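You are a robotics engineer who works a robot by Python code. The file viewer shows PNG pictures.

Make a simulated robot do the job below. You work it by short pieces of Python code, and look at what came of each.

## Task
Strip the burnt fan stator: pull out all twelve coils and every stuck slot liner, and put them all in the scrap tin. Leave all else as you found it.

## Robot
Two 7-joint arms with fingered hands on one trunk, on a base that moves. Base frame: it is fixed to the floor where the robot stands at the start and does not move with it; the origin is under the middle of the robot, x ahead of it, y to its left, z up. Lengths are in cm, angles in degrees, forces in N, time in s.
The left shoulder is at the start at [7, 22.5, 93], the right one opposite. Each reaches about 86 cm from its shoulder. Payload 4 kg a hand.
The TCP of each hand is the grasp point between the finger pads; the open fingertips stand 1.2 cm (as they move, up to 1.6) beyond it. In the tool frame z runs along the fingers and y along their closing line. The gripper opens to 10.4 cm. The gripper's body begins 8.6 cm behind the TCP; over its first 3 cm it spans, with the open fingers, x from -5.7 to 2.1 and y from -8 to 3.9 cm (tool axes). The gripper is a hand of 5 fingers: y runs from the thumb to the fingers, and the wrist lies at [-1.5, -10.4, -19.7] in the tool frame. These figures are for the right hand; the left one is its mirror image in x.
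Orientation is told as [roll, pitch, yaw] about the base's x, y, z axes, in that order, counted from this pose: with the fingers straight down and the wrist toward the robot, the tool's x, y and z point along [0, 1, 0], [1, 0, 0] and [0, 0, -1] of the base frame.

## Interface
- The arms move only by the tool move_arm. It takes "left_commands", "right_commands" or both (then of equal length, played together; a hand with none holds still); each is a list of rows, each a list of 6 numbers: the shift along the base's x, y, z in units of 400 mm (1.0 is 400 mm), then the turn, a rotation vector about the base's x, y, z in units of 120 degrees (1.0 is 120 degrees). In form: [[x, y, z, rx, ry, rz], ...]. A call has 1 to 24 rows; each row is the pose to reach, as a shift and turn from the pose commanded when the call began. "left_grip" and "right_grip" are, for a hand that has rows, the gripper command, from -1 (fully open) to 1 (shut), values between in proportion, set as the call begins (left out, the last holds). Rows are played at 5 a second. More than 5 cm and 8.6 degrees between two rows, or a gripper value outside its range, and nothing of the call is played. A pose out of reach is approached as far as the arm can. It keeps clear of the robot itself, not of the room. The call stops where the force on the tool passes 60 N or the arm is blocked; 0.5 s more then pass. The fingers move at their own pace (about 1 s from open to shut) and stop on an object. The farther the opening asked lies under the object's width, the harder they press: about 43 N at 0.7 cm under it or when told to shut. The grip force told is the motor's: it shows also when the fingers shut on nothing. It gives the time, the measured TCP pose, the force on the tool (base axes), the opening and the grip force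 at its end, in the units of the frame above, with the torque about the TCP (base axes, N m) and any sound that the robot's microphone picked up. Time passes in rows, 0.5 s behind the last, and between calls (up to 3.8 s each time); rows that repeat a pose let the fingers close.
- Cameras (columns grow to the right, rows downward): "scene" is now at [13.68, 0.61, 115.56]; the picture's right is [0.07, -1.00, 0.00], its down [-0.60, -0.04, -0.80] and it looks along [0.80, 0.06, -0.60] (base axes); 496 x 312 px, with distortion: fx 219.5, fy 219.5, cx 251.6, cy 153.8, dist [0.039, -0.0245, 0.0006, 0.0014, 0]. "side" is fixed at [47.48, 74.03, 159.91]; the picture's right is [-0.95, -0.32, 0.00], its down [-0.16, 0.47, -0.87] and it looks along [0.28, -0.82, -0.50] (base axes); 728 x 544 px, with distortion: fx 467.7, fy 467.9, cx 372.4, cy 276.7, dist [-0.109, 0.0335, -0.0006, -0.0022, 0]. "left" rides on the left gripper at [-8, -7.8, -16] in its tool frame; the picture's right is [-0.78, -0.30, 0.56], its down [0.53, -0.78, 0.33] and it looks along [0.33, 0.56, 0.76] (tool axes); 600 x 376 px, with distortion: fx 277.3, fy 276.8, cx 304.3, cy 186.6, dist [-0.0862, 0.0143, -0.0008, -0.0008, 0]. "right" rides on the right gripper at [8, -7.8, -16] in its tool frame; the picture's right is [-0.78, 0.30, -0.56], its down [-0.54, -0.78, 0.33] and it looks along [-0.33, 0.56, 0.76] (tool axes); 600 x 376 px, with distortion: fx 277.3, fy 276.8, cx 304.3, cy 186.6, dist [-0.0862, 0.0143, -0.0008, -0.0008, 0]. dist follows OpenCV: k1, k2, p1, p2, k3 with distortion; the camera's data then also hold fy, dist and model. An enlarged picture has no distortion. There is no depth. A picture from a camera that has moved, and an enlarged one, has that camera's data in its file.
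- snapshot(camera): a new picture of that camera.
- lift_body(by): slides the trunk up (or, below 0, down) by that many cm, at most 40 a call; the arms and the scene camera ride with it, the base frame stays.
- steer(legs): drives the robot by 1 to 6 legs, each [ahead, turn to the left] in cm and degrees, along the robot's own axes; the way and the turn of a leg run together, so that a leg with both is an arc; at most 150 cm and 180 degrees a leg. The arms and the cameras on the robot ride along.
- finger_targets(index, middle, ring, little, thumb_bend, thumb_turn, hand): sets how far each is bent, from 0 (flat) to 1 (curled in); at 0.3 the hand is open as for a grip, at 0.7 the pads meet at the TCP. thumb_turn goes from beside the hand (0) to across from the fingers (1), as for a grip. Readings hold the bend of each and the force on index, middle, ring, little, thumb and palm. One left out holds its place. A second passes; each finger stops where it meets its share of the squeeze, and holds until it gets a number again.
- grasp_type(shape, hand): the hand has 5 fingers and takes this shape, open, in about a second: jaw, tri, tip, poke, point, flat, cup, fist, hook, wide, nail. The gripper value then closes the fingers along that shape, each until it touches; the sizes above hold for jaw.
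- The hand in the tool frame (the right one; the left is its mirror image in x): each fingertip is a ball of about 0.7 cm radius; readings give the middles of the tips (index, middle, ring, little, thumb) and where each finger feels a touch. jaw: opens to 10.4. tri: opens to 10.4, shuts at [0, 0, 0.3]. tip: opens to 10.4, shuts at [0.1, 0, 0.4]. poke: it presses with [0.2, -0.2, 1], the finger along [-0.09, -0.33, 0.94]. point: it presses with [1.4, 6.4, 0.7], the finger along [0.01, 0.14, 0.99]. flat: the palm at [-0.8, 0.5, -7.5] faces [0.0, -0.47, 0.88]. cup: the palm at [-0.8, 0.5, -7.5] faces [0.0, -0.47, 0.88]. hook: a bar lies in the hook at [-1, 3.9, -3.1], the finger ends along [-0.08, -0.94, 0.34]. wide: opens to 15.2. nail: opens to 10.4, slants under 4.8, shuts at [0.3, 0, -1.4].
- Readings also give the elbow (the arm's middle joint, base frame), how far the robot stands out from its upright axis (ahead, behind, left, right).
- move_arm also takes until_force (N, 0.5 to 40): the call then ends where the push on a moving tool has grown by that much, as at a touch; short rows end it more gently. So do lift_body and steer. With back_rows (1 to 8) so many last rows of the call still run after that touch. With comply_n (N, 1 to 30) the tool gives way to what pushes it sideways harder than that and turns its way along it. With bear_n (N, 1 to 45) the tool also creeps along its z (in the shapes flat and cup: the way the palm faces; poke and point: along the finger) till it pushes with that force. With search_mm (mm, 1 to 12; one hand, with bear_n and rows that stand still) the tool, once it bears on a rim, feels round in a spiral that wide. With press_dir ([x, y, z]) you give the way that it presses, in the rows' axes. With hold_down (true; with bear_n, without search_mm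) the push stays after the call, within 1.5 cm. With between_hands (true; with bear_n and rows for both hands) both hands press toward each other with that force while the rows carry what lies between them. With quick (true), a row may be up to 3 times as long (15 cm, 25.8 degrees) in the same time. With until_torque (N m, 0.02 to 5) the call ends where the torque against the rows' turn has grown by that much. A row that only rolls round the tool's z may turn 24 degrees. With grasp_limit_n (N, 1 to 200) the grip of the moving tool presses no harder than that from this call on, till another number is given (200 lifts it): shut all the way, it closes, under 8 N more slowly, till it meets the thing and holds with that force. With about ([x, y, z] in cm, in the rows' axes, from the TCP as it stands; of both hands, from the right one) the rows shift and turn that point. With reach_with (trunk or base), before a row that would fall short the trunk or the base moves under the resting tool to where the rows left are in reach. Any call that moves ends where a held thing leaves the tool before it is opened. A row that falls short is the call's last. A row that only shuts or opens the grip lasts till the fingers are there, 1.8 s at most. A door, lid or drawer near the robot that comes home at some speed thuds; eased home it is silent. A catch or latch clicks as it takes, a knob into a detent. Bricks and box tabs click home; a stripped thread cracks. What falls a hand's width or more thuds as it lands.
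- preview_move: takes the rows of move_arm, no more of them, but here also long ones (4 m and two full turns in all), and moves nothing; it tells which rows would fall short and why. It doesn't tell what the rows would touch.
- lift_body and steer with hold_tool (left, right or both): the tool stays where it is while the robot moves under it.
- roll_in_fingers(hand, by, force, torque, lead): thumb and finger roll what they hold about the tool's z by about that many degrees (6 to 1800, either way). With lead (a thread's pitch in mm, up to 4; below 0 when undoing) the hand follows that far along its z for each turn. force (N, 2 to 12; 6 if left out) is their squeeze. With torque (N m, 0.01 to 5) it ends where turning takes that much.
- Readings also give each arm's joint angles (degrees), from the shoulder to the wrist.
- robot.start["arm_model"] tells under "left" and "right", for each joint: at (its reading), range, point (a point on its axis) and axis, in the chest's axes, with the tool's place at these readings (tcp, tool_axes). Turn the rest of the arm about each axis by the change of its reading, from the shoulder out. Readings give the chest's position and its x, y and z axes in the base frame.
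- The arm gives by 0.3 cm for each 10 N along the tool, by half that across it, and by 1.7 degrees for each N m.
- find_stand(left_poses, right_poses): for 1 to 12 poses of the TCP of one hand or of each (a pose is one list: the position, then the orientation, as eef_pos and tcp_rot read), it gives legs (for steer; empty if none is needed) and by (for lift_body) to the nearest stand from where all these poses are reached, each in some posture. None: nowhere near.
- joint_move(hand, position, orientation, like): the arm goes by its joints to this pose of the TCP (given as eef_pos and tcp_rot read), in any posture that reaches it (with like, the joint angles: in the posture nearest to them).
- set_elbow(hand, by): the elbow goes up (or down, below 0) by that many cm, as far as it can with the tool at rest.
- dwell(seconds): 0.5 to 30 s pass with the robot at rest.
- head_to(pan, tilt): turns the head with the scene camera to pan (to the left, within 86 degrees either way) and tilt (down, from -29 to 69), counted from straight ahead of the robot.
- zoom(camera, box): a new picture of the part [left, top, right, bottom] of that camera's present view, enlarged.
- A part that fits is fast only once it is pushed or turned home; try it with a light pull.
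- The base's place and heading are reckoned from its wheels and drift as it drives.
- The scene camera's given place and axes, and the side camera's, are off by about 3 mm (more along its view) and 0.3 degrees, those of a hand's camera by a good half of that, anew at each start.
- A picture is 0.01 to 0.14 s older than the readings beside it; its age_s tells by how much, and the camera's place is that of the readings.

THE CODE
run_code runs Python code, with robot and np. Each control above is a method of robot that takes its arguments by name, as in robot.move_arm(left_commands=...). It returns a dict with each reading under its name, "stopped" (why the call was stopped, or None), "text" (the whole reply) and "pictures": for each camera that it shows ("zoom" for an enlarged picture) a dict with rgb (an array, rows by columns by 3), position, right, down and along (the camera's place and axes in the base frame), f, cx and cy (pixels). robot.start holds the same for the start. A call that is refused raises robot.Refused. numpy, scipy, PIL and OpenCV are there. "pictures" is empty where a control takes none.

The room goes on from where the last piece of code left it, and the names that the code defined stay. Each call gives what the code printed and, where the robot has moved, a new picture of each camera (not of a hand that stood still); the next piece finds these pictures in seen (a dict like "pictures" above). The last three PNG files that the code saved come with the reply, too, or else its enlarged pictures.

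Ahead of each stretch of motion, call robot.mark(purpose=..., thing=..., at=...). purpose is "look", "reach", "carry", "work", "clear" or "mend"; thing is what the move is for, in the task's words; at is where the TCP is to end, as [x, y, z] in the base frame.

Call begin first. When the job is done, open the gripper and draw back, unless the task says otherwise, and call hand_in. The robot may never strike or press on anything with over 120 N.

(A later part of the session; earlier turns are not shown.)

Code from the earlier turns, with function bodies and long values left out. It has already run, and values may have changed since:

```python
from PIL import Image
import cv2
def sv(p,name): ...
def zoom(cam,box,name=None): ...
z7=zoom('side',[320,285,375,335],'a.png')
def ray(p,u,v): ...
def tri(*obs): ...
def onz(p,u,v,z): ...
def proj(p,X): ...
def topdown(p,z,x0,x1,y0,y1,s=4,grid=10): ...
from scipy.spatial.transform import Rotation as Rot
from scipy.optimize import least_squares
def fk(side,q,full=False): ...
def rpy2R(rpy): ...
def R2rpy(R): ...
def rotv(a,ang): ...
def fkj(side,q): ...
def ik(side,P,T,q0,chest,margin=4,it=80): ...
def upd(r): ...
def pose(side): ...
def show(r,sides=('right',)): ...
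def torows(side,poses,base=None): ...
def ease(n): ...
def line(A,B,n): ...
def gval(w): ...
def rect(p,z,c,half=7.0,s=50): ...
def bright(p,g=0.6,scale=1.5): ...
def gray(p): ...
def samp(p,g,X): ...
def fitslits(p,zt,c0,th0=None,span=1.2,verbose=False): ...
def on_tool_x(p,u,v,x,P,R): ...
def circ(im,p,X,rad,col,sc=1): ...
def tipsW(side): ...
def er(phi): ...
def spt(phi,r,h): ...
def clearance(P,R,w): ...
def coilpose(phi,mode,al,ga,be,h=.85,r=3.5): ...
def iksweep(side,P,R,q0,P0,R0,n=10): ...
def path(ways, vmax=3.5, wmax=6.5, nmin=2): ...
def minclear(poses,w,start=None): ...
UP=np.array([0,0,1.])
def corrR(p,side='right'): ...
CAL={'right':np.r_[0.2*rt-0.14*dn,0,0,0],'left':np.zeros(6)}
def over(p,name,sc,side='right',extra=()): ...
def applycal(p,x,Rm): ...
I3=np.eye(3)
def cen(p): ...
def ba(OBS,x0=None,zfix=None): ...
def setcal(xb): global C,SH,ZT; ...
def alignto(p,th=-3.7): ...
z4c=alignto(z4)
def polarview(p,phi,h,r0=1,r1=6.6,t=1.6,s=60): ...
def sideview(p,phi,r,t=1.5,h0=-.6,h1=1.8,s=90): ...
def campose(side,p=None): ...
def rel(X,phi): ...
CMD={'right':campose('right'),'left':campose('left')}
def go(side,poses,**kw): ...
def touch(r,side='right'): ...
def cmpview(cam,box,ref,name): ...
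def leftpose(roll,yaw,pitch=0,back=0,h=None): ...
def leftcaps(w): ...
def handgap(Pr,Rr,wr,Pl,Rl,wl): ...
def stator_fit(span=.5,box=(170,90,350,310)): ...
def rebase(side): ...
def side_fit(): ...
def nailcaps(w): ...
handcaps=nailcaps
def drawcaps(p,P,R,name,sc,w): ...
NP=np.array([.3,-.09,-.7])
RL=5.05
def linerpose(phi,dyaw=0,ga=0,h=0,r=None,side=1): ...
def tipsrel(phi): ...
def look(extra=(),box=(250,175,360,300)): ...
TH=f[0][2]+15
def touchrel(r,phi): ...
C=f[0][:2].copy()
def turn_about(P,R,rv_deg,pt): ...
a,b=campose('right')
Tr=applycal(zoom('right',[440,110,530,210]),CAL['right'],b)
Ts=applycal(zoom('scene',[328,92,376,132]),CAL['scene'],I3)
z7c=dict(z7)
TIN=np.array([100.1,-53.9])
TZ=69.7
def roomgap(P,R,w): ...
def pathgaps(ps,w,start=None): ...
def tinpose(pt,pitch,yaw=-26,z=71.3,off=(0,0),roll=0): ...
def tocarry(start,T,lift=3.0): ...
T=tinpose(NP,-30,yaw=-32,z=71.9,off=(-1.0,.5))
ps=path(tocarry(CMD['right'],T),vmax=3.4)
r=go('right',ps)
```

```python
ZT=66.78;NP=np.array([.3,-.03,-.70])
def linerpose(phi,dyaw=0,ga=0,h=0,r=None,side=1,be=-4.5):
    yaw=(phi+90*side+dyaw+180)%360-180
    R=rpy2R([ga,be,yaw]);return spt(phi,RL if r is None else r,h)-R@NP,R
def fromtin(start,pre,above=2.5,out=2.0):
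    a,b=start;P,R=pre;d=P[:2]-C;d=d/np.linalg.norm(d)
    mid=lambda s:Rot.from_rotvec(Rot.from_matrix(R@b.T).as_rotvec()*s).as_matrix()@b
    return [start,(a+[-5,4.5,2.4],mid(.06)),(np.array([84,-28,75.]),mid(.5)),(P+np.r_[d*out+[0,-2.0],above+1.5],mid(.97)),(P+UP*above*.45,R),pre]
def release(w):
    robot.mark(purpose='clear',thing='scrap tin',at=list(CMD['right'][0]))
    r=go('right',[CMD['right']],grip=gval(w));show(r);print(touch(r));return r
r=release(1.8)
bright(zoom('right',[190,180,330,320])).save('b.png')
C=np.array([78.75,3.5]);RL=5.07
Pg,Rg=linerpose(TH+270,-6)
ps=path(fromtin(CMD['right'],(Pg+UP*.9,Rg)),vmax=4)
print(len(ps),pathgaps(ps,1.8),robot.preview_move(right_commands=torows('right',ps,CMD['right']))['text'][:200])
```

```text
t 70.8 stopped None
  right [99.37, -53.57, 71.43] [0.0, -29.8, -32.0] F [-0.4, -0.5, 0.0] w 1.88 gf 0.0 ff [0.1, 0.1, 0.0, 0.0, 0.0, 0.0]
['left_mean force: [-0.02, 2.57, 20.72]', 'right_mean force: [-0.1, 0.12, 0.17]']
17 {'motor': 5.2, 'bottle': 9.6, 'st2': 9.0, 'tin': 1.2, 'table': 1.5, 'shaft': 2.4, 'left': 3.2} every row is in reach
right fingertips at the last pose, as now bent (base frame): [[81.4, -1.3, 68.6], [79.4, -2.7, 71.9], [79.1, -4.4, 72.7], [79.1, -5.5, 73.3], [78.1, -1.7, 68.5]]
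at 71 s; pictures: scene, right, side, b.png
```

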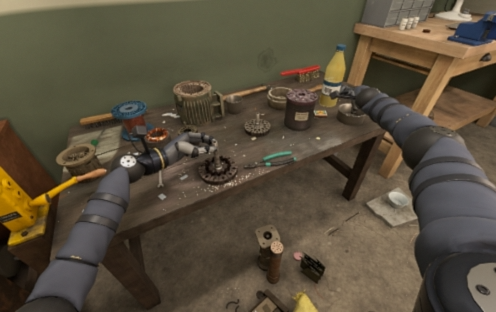

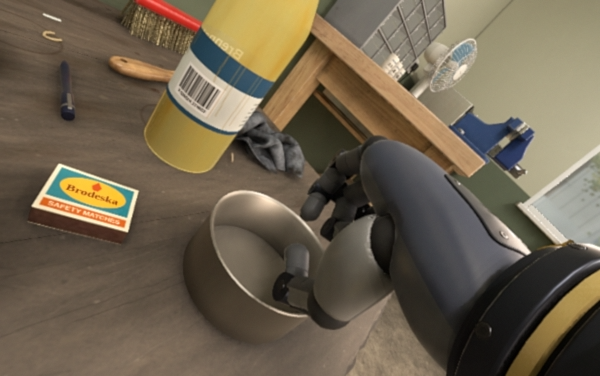

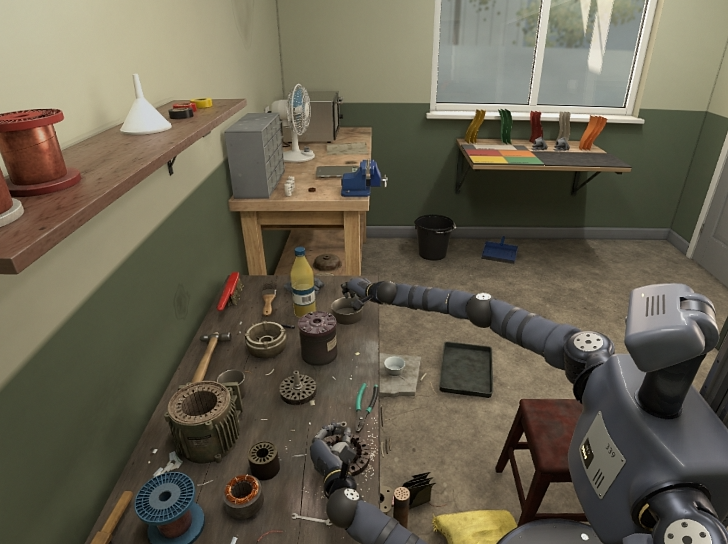

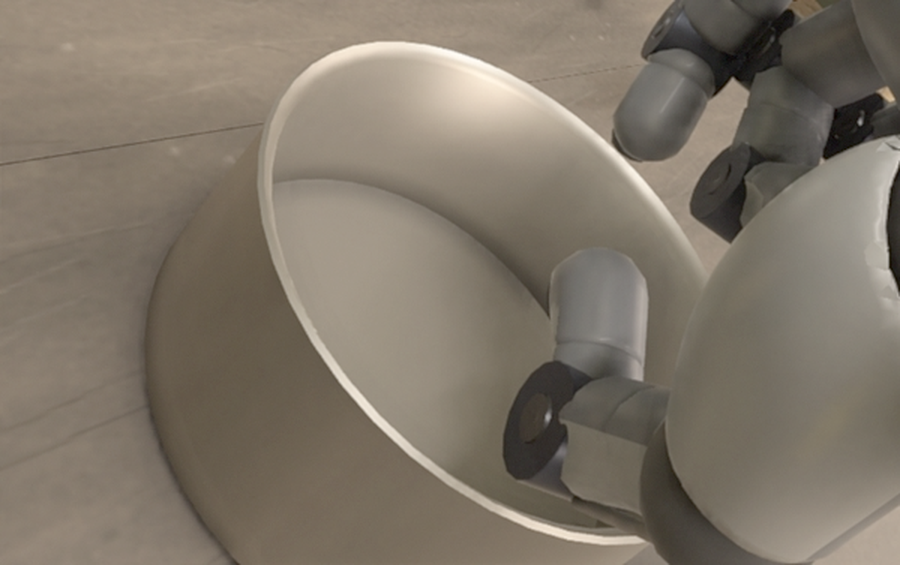

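```python
bright(zoom('side',[315,280,385,340])).save('a.png')
bright(zoom('scene',[320,88,385,135]),scale=2).save('b.png')
bright(zoom('right',[100,130,400,376]),scale=1.8).save('c.png')
```

```text
at 71 s; pictures: a.png, b.png, c.png
```

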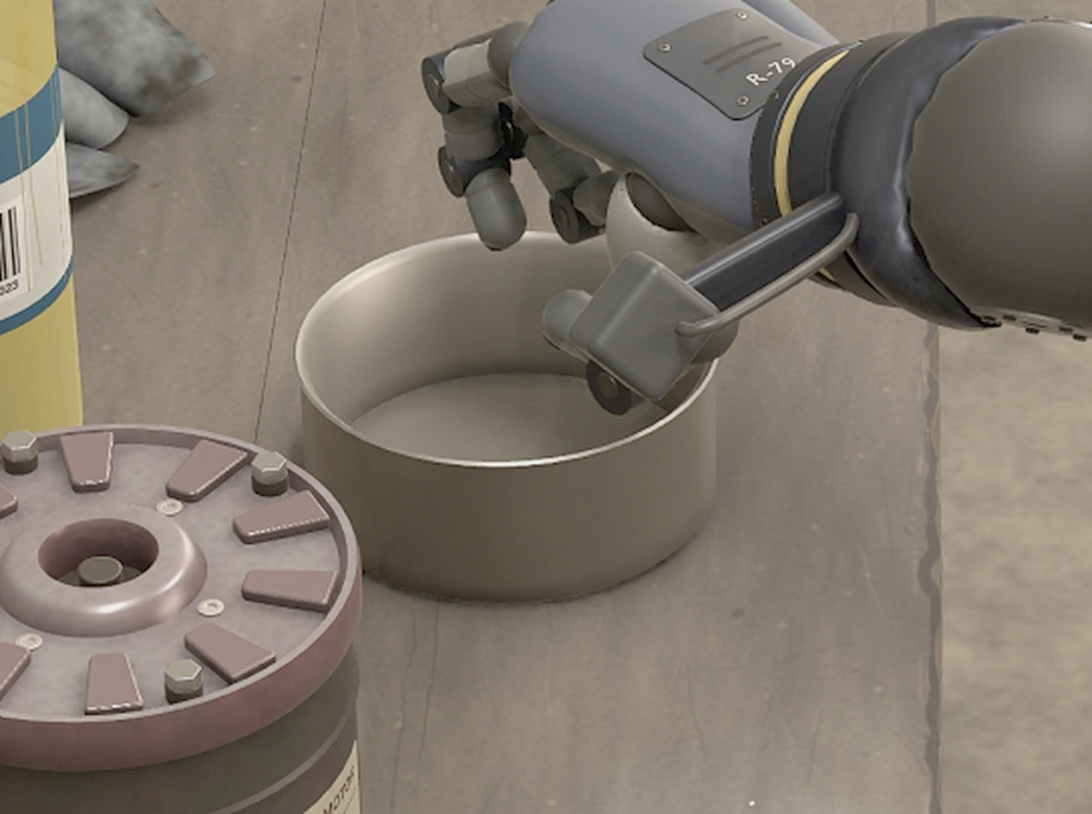

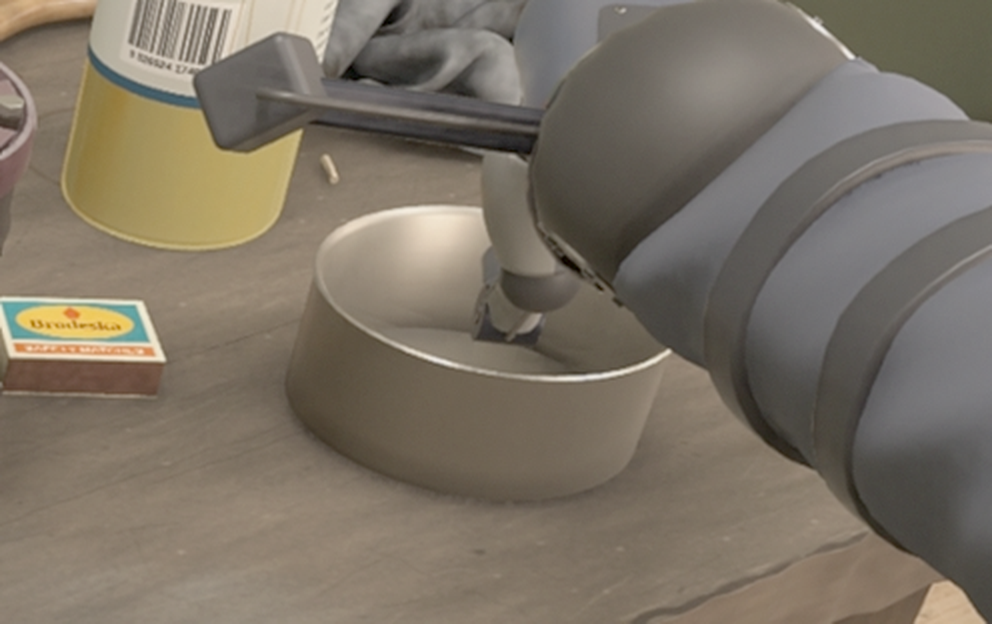

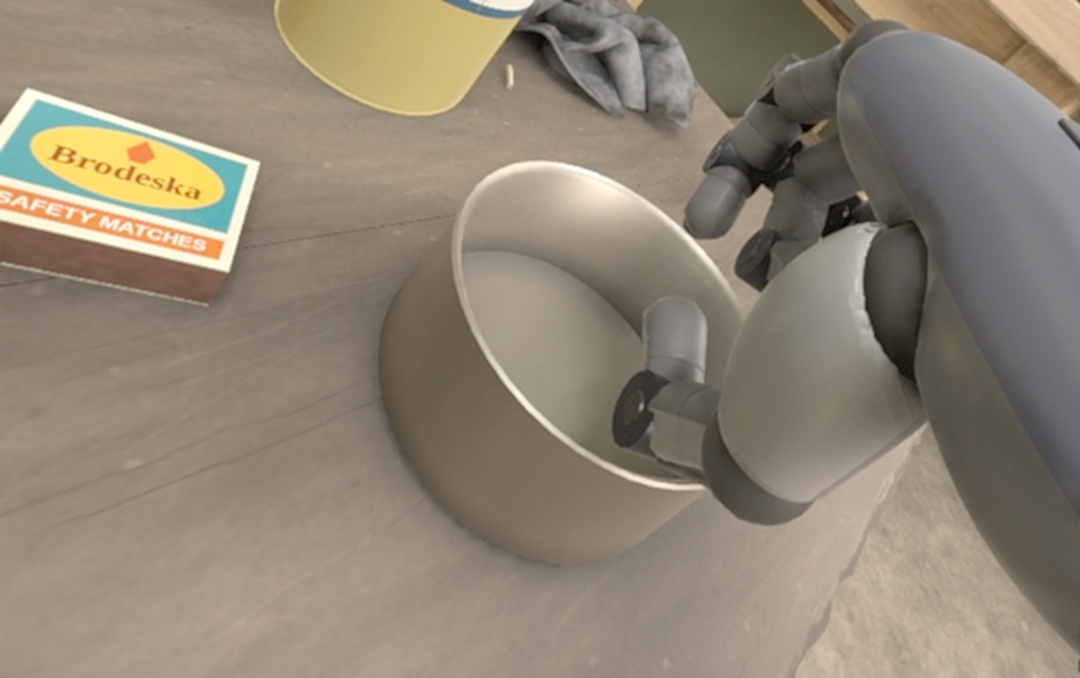

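```python
robot.mark(purpose='reach',thing='slot liner',at=list(Pg))
r=go('right',ps+[ps[-1]],grip=gval(1.8));show(r,('left','right'));print(r['right_fingertips'][::4],(Pg+UP*.9).round(2),campose('right')[0].round(2))
f,p=stator_fit();print(f,side_fit());C=f[0][:2].copy();TH=f[0][2]+15
print(tipsrel(TH+270))
look([spt(TH+270,RL,0),spt(TH+270,RL,.4)])
bright(zoom('scene',[210,155,250,187]),scale=2).save('b.png')
```

```text
t 75.4 stopped None
  left [78.74, 4.02, 74.93] [-75.9, -1.1, -5.3] F [0.4, 2.3, 22.1] w 0.65 gf 42.5 ff [19.6, 22.0, 0.1, 0.0, 40.9, 0.0]
  right [79.92, -1.82, 67.14] [-0.1, -4.4, 7.2] F [-0.1, 0.3, 0.3] w 1.89 gf 0.0 ff [0.0, 0.0, 0.0, 0.1, 0.0, 0.0]
[[0.29, 1.72, -1.38], [0.33, -1.73, -1.53]] [80.06 -1.72 66.98] [79.94 -1.66 67.14]
(array([78.653,  3.587, -1.383]), 10, 0.004) (array([78.67,  3.47, -1.47]), 7)
[[5.29, 1.65, 1.86], [4.87, -1.78, 1.75]]
at 75 s; pictures: scene, right, side, a.png, b.png
```

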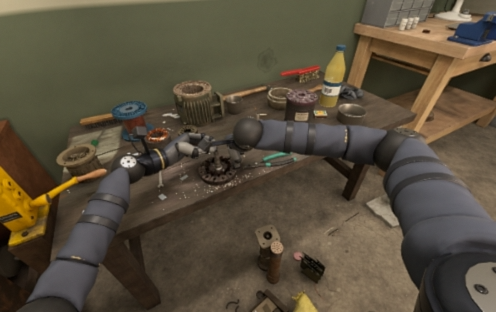

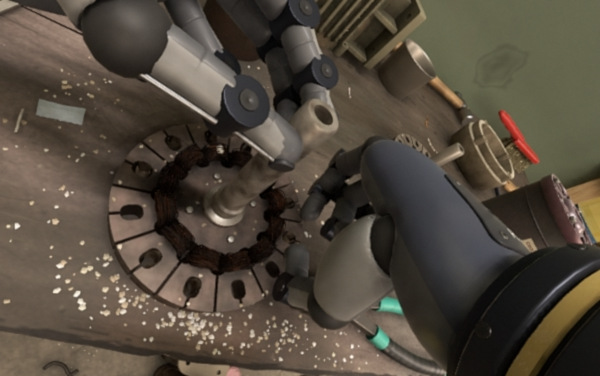

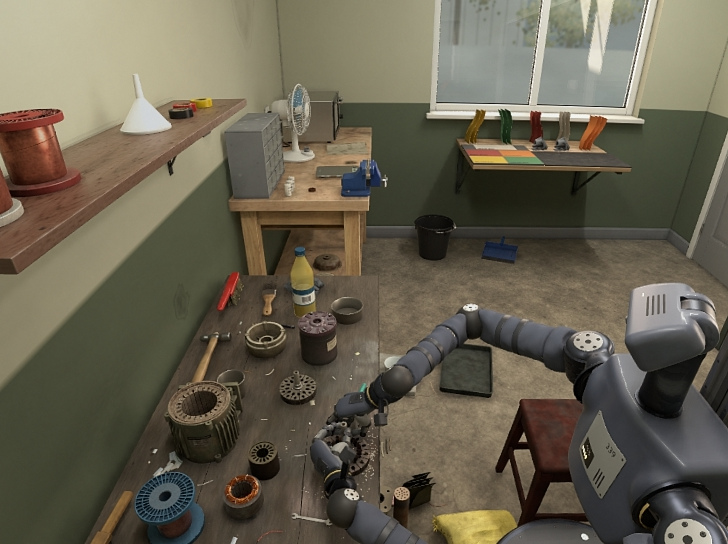

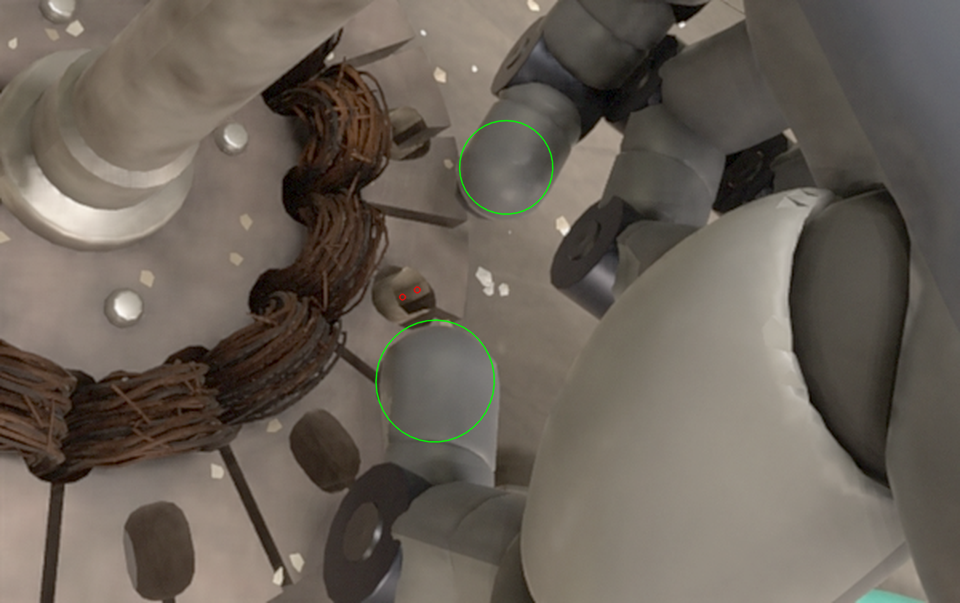

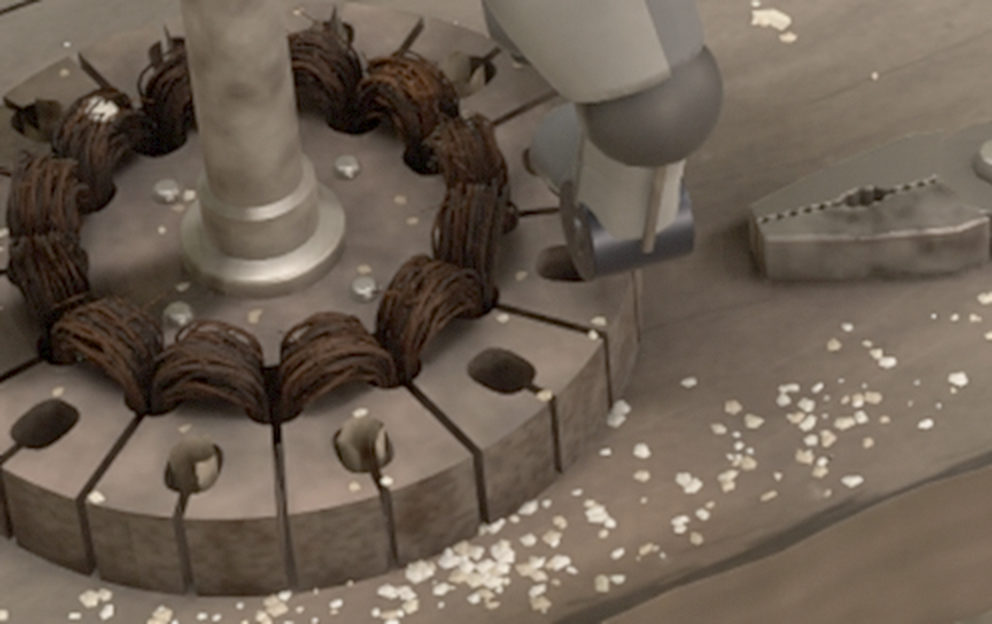

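```python
def rep(r,phi):
    b=rpy2R(r['right_tcp_rot']);F=np.array(r['right_wrist_force'])
    m=[l for l in r['text'].split('\n') if l.startswith('right_mean')]
    Fm=np.array(eval(m[0].split(':')[1])) if m else F
    hs=[l for l in r['text'].split('\n') if l.startswith('heard')]
    print('t',r['t'],'tcp',r['right_eef_pos'],'F(r,t,z)',[round(float(v),1) for v in (Fm@er(phi),Fm@er(phi+90),Fm[2])],'w',r['right_grip_width'],'gf',r['right_grip_force'],'ff',r['right_finger forces'][::4],'tips',tipsrel(phi),'touch',touchrel(r,phi),hs,r['stopped'] or '')
    return Fm
phi=TH+270
rebase('right');Pg,Rg=linerpose(phi,-6,be=-3)
r=go('right',[(Pg+UP*h,Rg) for h in (.6,.3,.15,.15,.15)],bear_n=2.5);rep(r,phi)
robot.mark(purpose='work',thing='slot liner',at=list(Pg+UP*3))
r=go('right',[CMD['right']]*2,grip=1,grasp_limit_n=16,bear_n=3);rep(r,phi)
f,p=stator_fit();print(f)
look([spt(phi,RL,0),spt(phi,RL,.4)])
```

```text
t 76.5 tcp [80.03, -1.88, 66.15] F(r,t,z) [0.1, -0.7, 2.7] w 1.9 gf 0.0 ff [0.1, 3.2] tips [[5.47, 1.72, 0.83], [5.26, -1.72, 0.84]] touch [[5.4, -1.8, -0.02]] [] 
t 77.6 tcp [80.06, -1.87, 66.16] F(r,t,z) [0.1, 0.4, 2.8] w 0.38 gf 5.1 ff [1.8, 2.3] tips [[5.34, 0.94, 0.68], [5.33, -0.83, 0.89]] touch [[5.12, 0.51, 0.13], [5.23, -0.61, 0.22]] [] 
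(array([78.714,  3.403, -1.383]), 10, 0.005)
at 78 s; pictures: scene, right, side, a.png
```

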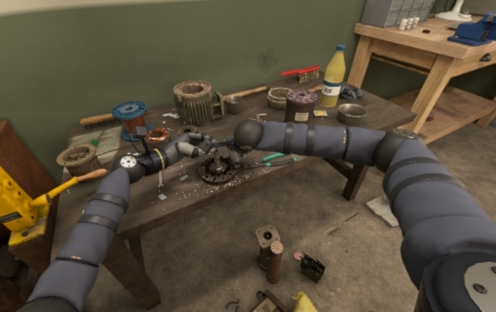

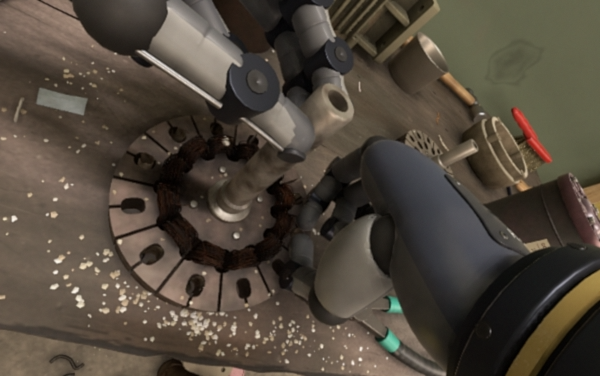

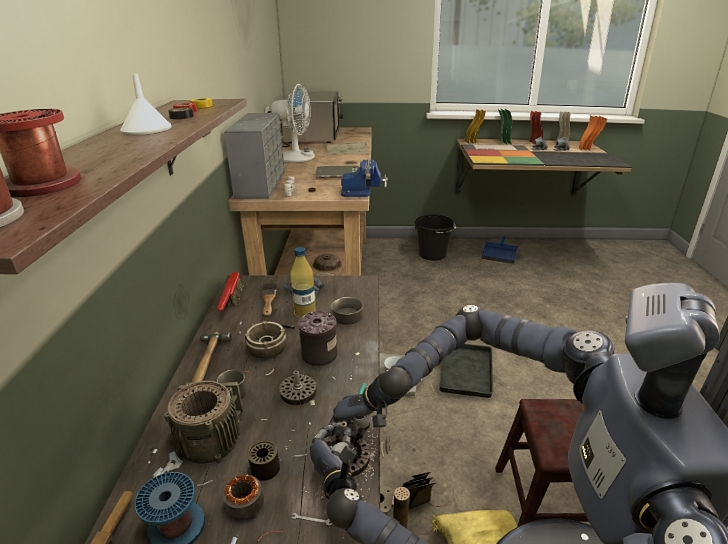

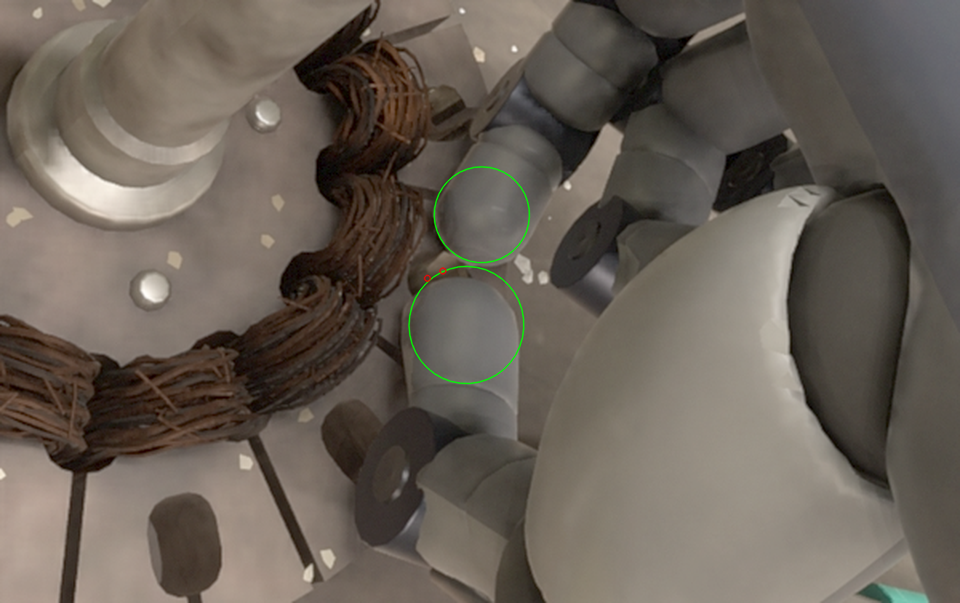

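```python
C=f[0][:2].copy();a,b=rebase('right')
for hs in ((.05,.1,.15),(.25,.35),(.45,.55),(.7,.85)):
    r=go('right',[(a+UP*h,b) for h in hs]);rep(r,phi)
    if r['stopped']:break
look([spt(phi,RL,0),spt(phi,RL,.4)])
bright(zoom('scene',[215,155,245,180]),scale=2).save('b.png')
```

```text
t 78.6 tcp [80.05, -1.91, 66.18] F(r,t,z) [0.7, 4.2, 1.6] w 0.3 gf 4.8 ff [6.3, 2.0] tips [[5.11, 0.85, 0.74], [5.16, -0.79, 0.93]] touch [[5.01, 0.44, 0.36], [5.04, -0.25, 0.37]] [] 
t 79.1 tcp [79.95, -1.91, 66.22] F(r,t,z) [-0.0, 2.8, 0.3] w 0.3 gf 4.7 ff [4.4, 1.6] tips [[4.91, 0.86, 0.62], [4.85, -0.88, 0.84]] touch [[4.92, 0.45, 0.16], [4.76, -0.24, 0.18]] [] 
t 80.0 tcp [79.96, -1.91, 66.56] F(r,t,z) [1.5, -0.3, 0.5] w 0.16 gf 9.7 ff [6.9, 6.4] tips [[4.98, 0.99, 1.04], [4.97, -0.73, 1.07]] touch [[5.09, 0.49, 0.39], [5.03, -0.23, 0.47]] ['heard: pop'] 
t 80.9 tcp [79.9, -1.76, 66.87] F(r,t,z) [1.1, 0.4, 0.1] w 0.04 gf 7.3 ff [8.0, 7.2] tips [[5.03, 0.66, 1.32], [4.9, -0.92, 1.39]] touch [[4.99, 0.37, 0.67], [5.07, -0.4, 0.77]] []
at 81 s; pictures: scene, right, side, a.png, b.png
```

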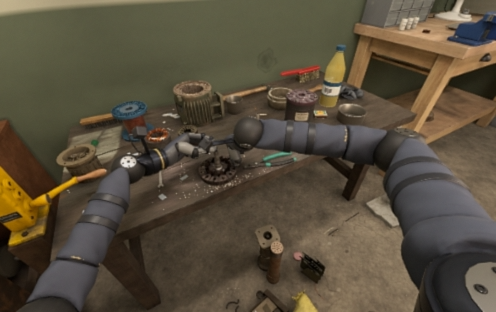

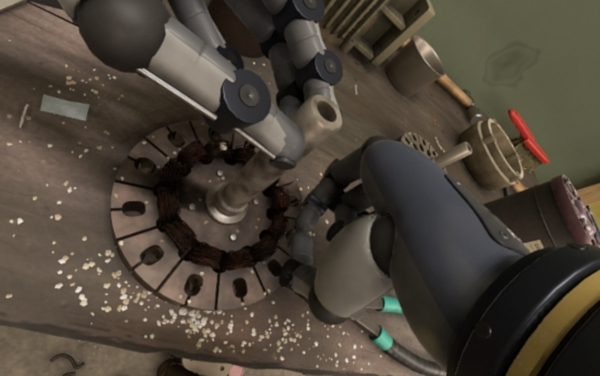

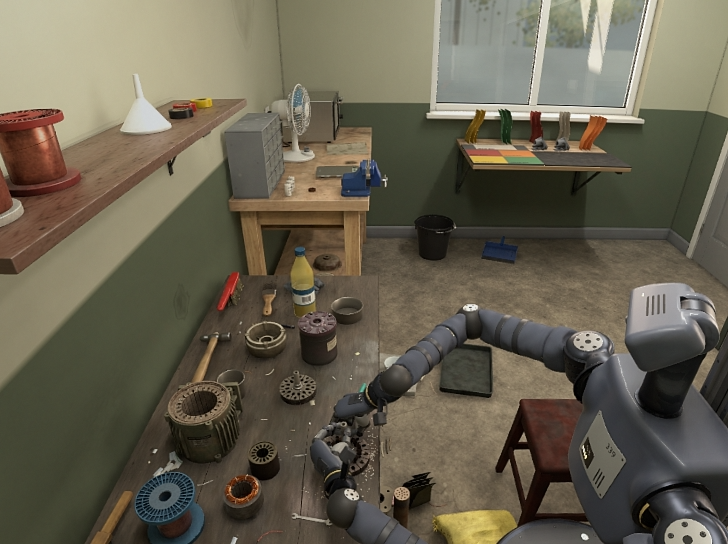

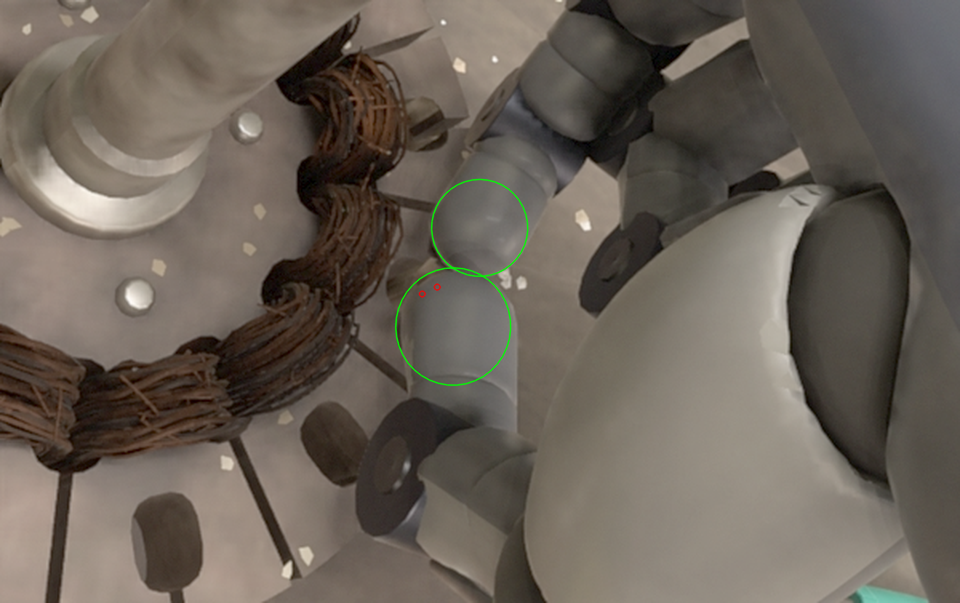

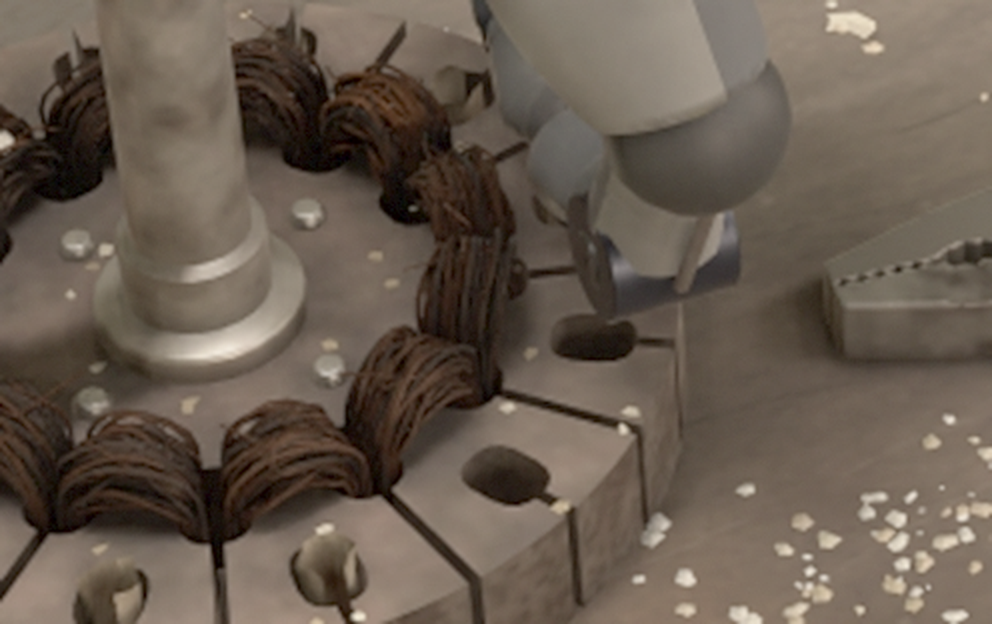

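```python
def carry(thing,T,z_clear,w=1.0,vmax=3.6):
    a,b=CMD['right'];n=max(2,int(np.ceil((z_clear-a[2])/.7)))
    top=(np.r_[a[:2],z_clear],b)
    up=[(a+(top[0]-a)*s,b) for s in (np.arange(1,n+1)/n)**1.3]
    ps=path(tocarry(top,T),vmax=vmax)
    print(len(up),len(ps),pathgaps(up+ps,w))
    pv=robot.preview_move(right_commands=torows('right',(up+ps)[:24],CMD['right']))['text']
    if not pv.startswith('every'): print(pv[:300]);return None
    robot.mark(purpose='carry',thing=thing,at=list(T[0]))
    allp=up+ps
    if len(allp)>24:
        r=go('right',up)
        if r['stopped']: show(r);return r
        allp=ps
    r=go('right',allp);show(r);print(touch(r));return r
TL=tinpose(NP,-30,yaw=-32,z=71.9,off=(-.6,.1))
r=carry('slot liner',TL,a[2]+2.8)
look(box=(230,150,400,330))
```

```text
3 17 {'motor': 5.1, 'bottle': 8.8, 'st2': 9.3, 'tin': 1.0, 'table': 1.8, 'shaft': 2.6, 'left': 3.3}
t 86.0 stopped None
  right [99.61, -54.15, 71.0] [-0.5, -29.8, -31.8] F [-0.6, -0.1, 0.5] w 0.03 gf 7.0 ff [6.0, 0.0, 0.1, 0.0, 5.5, 0.1]
['right_touch: [[0.4, 0.2, -0.65], -, -, -, [0.4, -0.4, -0.72]]']
at 86 s; pictures: scene, right, side, a.png
```

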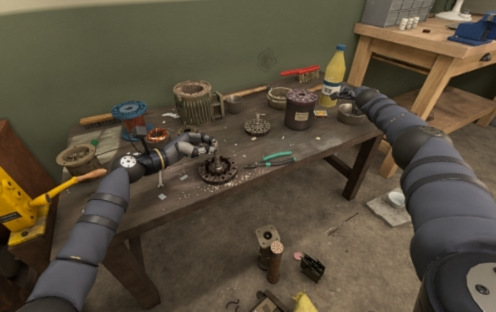

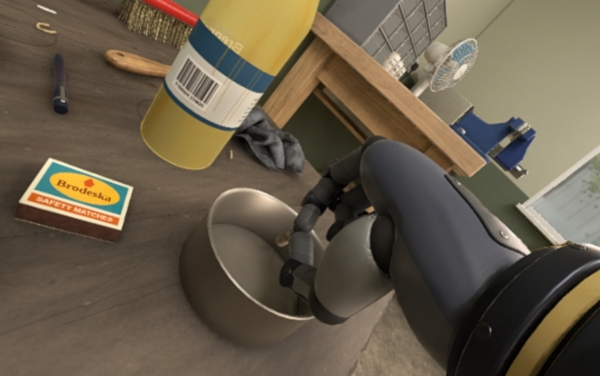

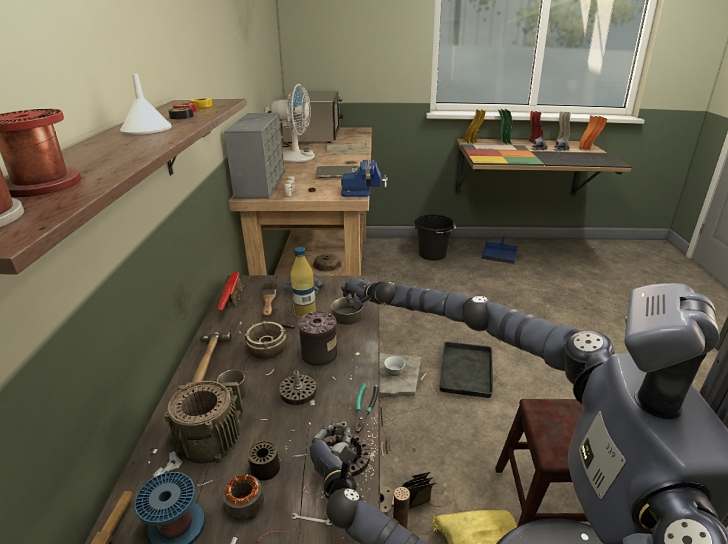

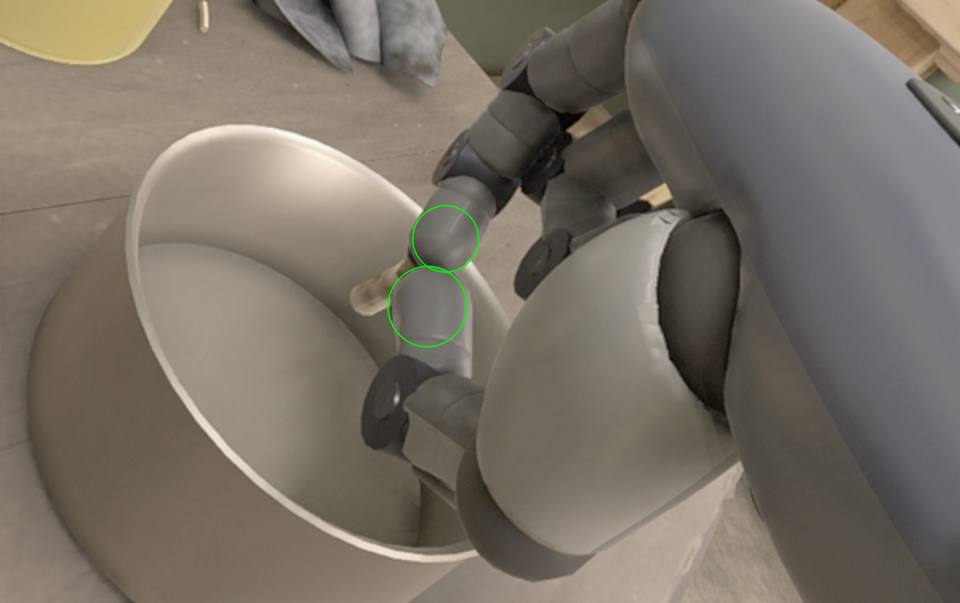

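```python
def goto_liner(phi,dyaw=-6,ga=0,side=1,w=1.8):
    global C,TH,Pg,Rg,r
    Pg,Rg=linerpose(phi,dyaw,ga=ga,be=-3,side=side)
    ps=path(fromtin(CMD['right'],(Pg+UP*.8,Rg)),vmax=4)
    pv=robot.preview_move(right_commands=torows('right',ps,CMD['right']))['text']
    g=pathgaps(ps,w);print(len(ps),g,pv[:250] if not pv.startswith('every') else '')
    if not pv.startswith('every') or min(g.values())<.3: return False
    robot.mark(purpose='reach',thing='slot liner',at=list(Pg))
    r=go('right',ps+[ps[-1]],grip=gval(w));show(r)
    f,p=stator_fit();print(f)
    if f[1]>=4: C=f[0][:2].copy();TH=f[0][2]+15
    print(tipsrel(phi));look([spt(phi,RL,0),spt(phi,RL,.4)]);return True
r=release(1.8)
bright(zoom('right',[190,180,330,320])).save('b.png')
C=np.array([78.7,3.5]);phi=TH+300
goto_liner(phi,-8)
```

```text
t 87.5 stopped None
  right [99.59, -54.17, 71.0] [-0.5, -29.8, -31.8] F [-0.2, -0.5, -0.5] w 1.69 gf 0.0 ff [0.0, 0.0, 0.0, 0.1, 0.0, 0.0]
['left_mean force: [-0.01, 2.37, 20.9]', 'right_mean force: [-0.05, -0.09, 0.05]']
17 {'motor': 5.6, 'bottle': 9.3, 'st2': 7.3, 'tin': 1.1, 'table': 1.4, 'shaft': 2.4, 'left': 1.6} 
t 92.0 stopped None
  right [82.28, -0.53, 66.55] [-0.4, -3.0, 35.7] F [0.4, -0.2, -1.2] w 1.69 gf 0.1 ff [0.1, 0.0, 0.0, 0.0, 0.0, 0.0]
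(array([78.607,  3.371, -1.446]), 10, 0.003)
[[5.26, 1.53, 1.18], [4.79, -1.67, 1.12]]
at 92 s; pictures: scene, right, side, b.png, a.png
```

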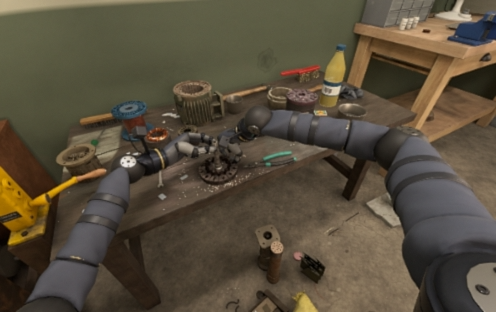

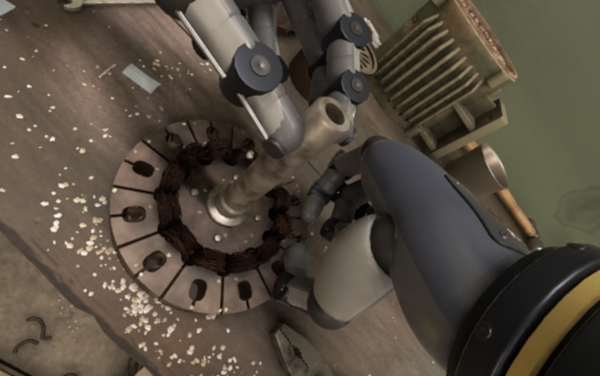

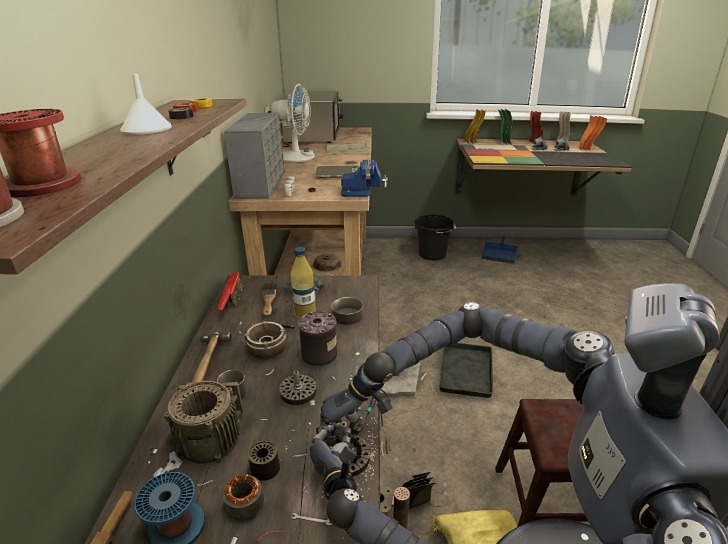

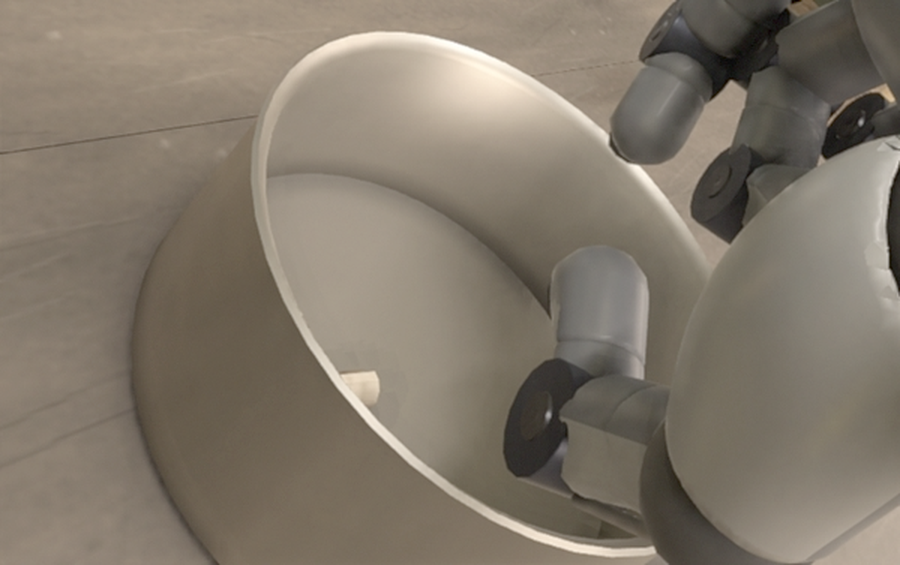

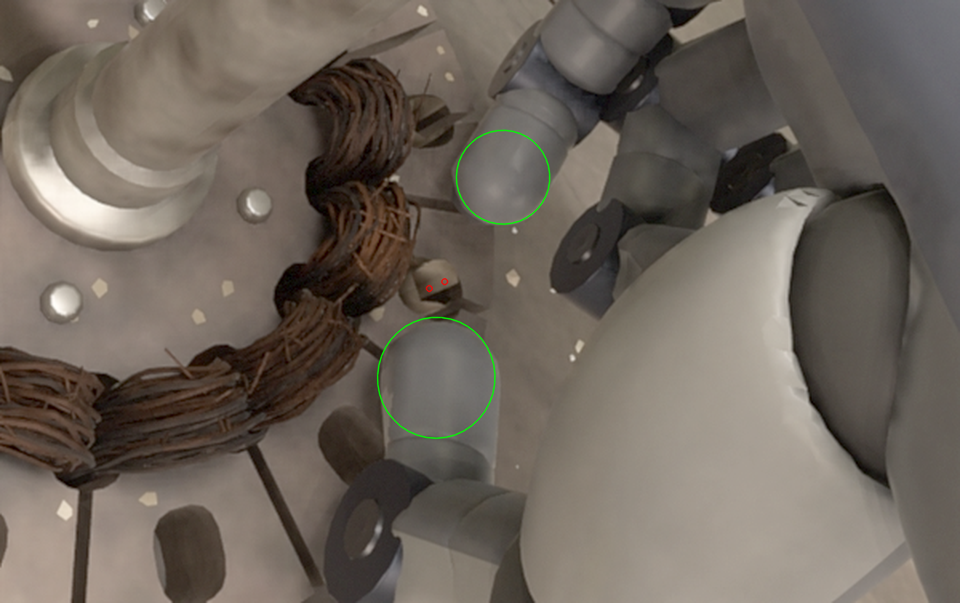

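```python
def pull_liner(phi,dyaw=-6,ga=0,side=1,toff=.1):
    global r,Pg,Rg,zgrip
    a,b=rebase('right');Pg,Rg=linerpose(phi,dyaw,ga=ga,be=-3,side=side);Pg=Pg+Rg[:,1]*toff
    h0=a[2]-Pg[2];hs=[h for h in (.6,.3) if h<h0-.1]+[.15,.15,.15]
    r=go('right',[(Pg+UP*h,Rg) for h in hs],bear_n=2.5);rep(r,phi)
    robot.mark(purpose='work',thing='slot liner',at=list(Pg+UP*3))
    r=go('right',[CMD['right']]*2,grip=1,grasp_limit_n=16,bear_n=3);rep(r,phi)
    a,b=rebase('right');zgrip=a[2]
    r=go('right',[(a+UP*h,b) for h in (.04,.08,.13,.19,.25,.32,.39,.46,.54,.63,.74,.88)]);rep(r,phi)
    return r['stopped'] is None and min(r['right_finger forces'][::4])>2
ok=pull_liner(phi,-8);print(ok)
look([spt(phi,RL,0),spt(phi,RL,.4)])
```

```text
t 93.3 tcp [82.56, -0.45, 66.09] F(r,t,z) [-0.1, -0.6, 2.3] w 1.74 gf 0.0 ff [0.4, 3.6] tips [[5.28, 1.71, 0.65], [4.81, -1.49, 0.6]] touch [[5.01, -1.64, 0.01]] [] 
t 94.2 tcp [82.56, -0.41, 66.11] F(r,t,z) [0.2, -0.1, 2.8] w 0.47 gf 0.0 ff [2.1, 0.4] tips [[5.02, 1.02, 0.63], [5.01, -0.93, 0.69]] touch [[4.87, 0.56, 0.19], [4.93, -0.89, -0.14]] [] 
t 97.0 tcp [82.41, -0.46, 66.81] F(r,t,z) [-0.2, 0.9, 0.7] w 0.12 gf 7.1 ff [6.5, 6.4] tips [[5.07, 0.85, 1.37], [4.98, -0.69, 1.43]] touch [[5.21, 0.46, 0.67], [4.96, -0.25, 0.72]] ['heard: pop'] 
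True
at 97 s; pictures: scene, right, side, a.png
```

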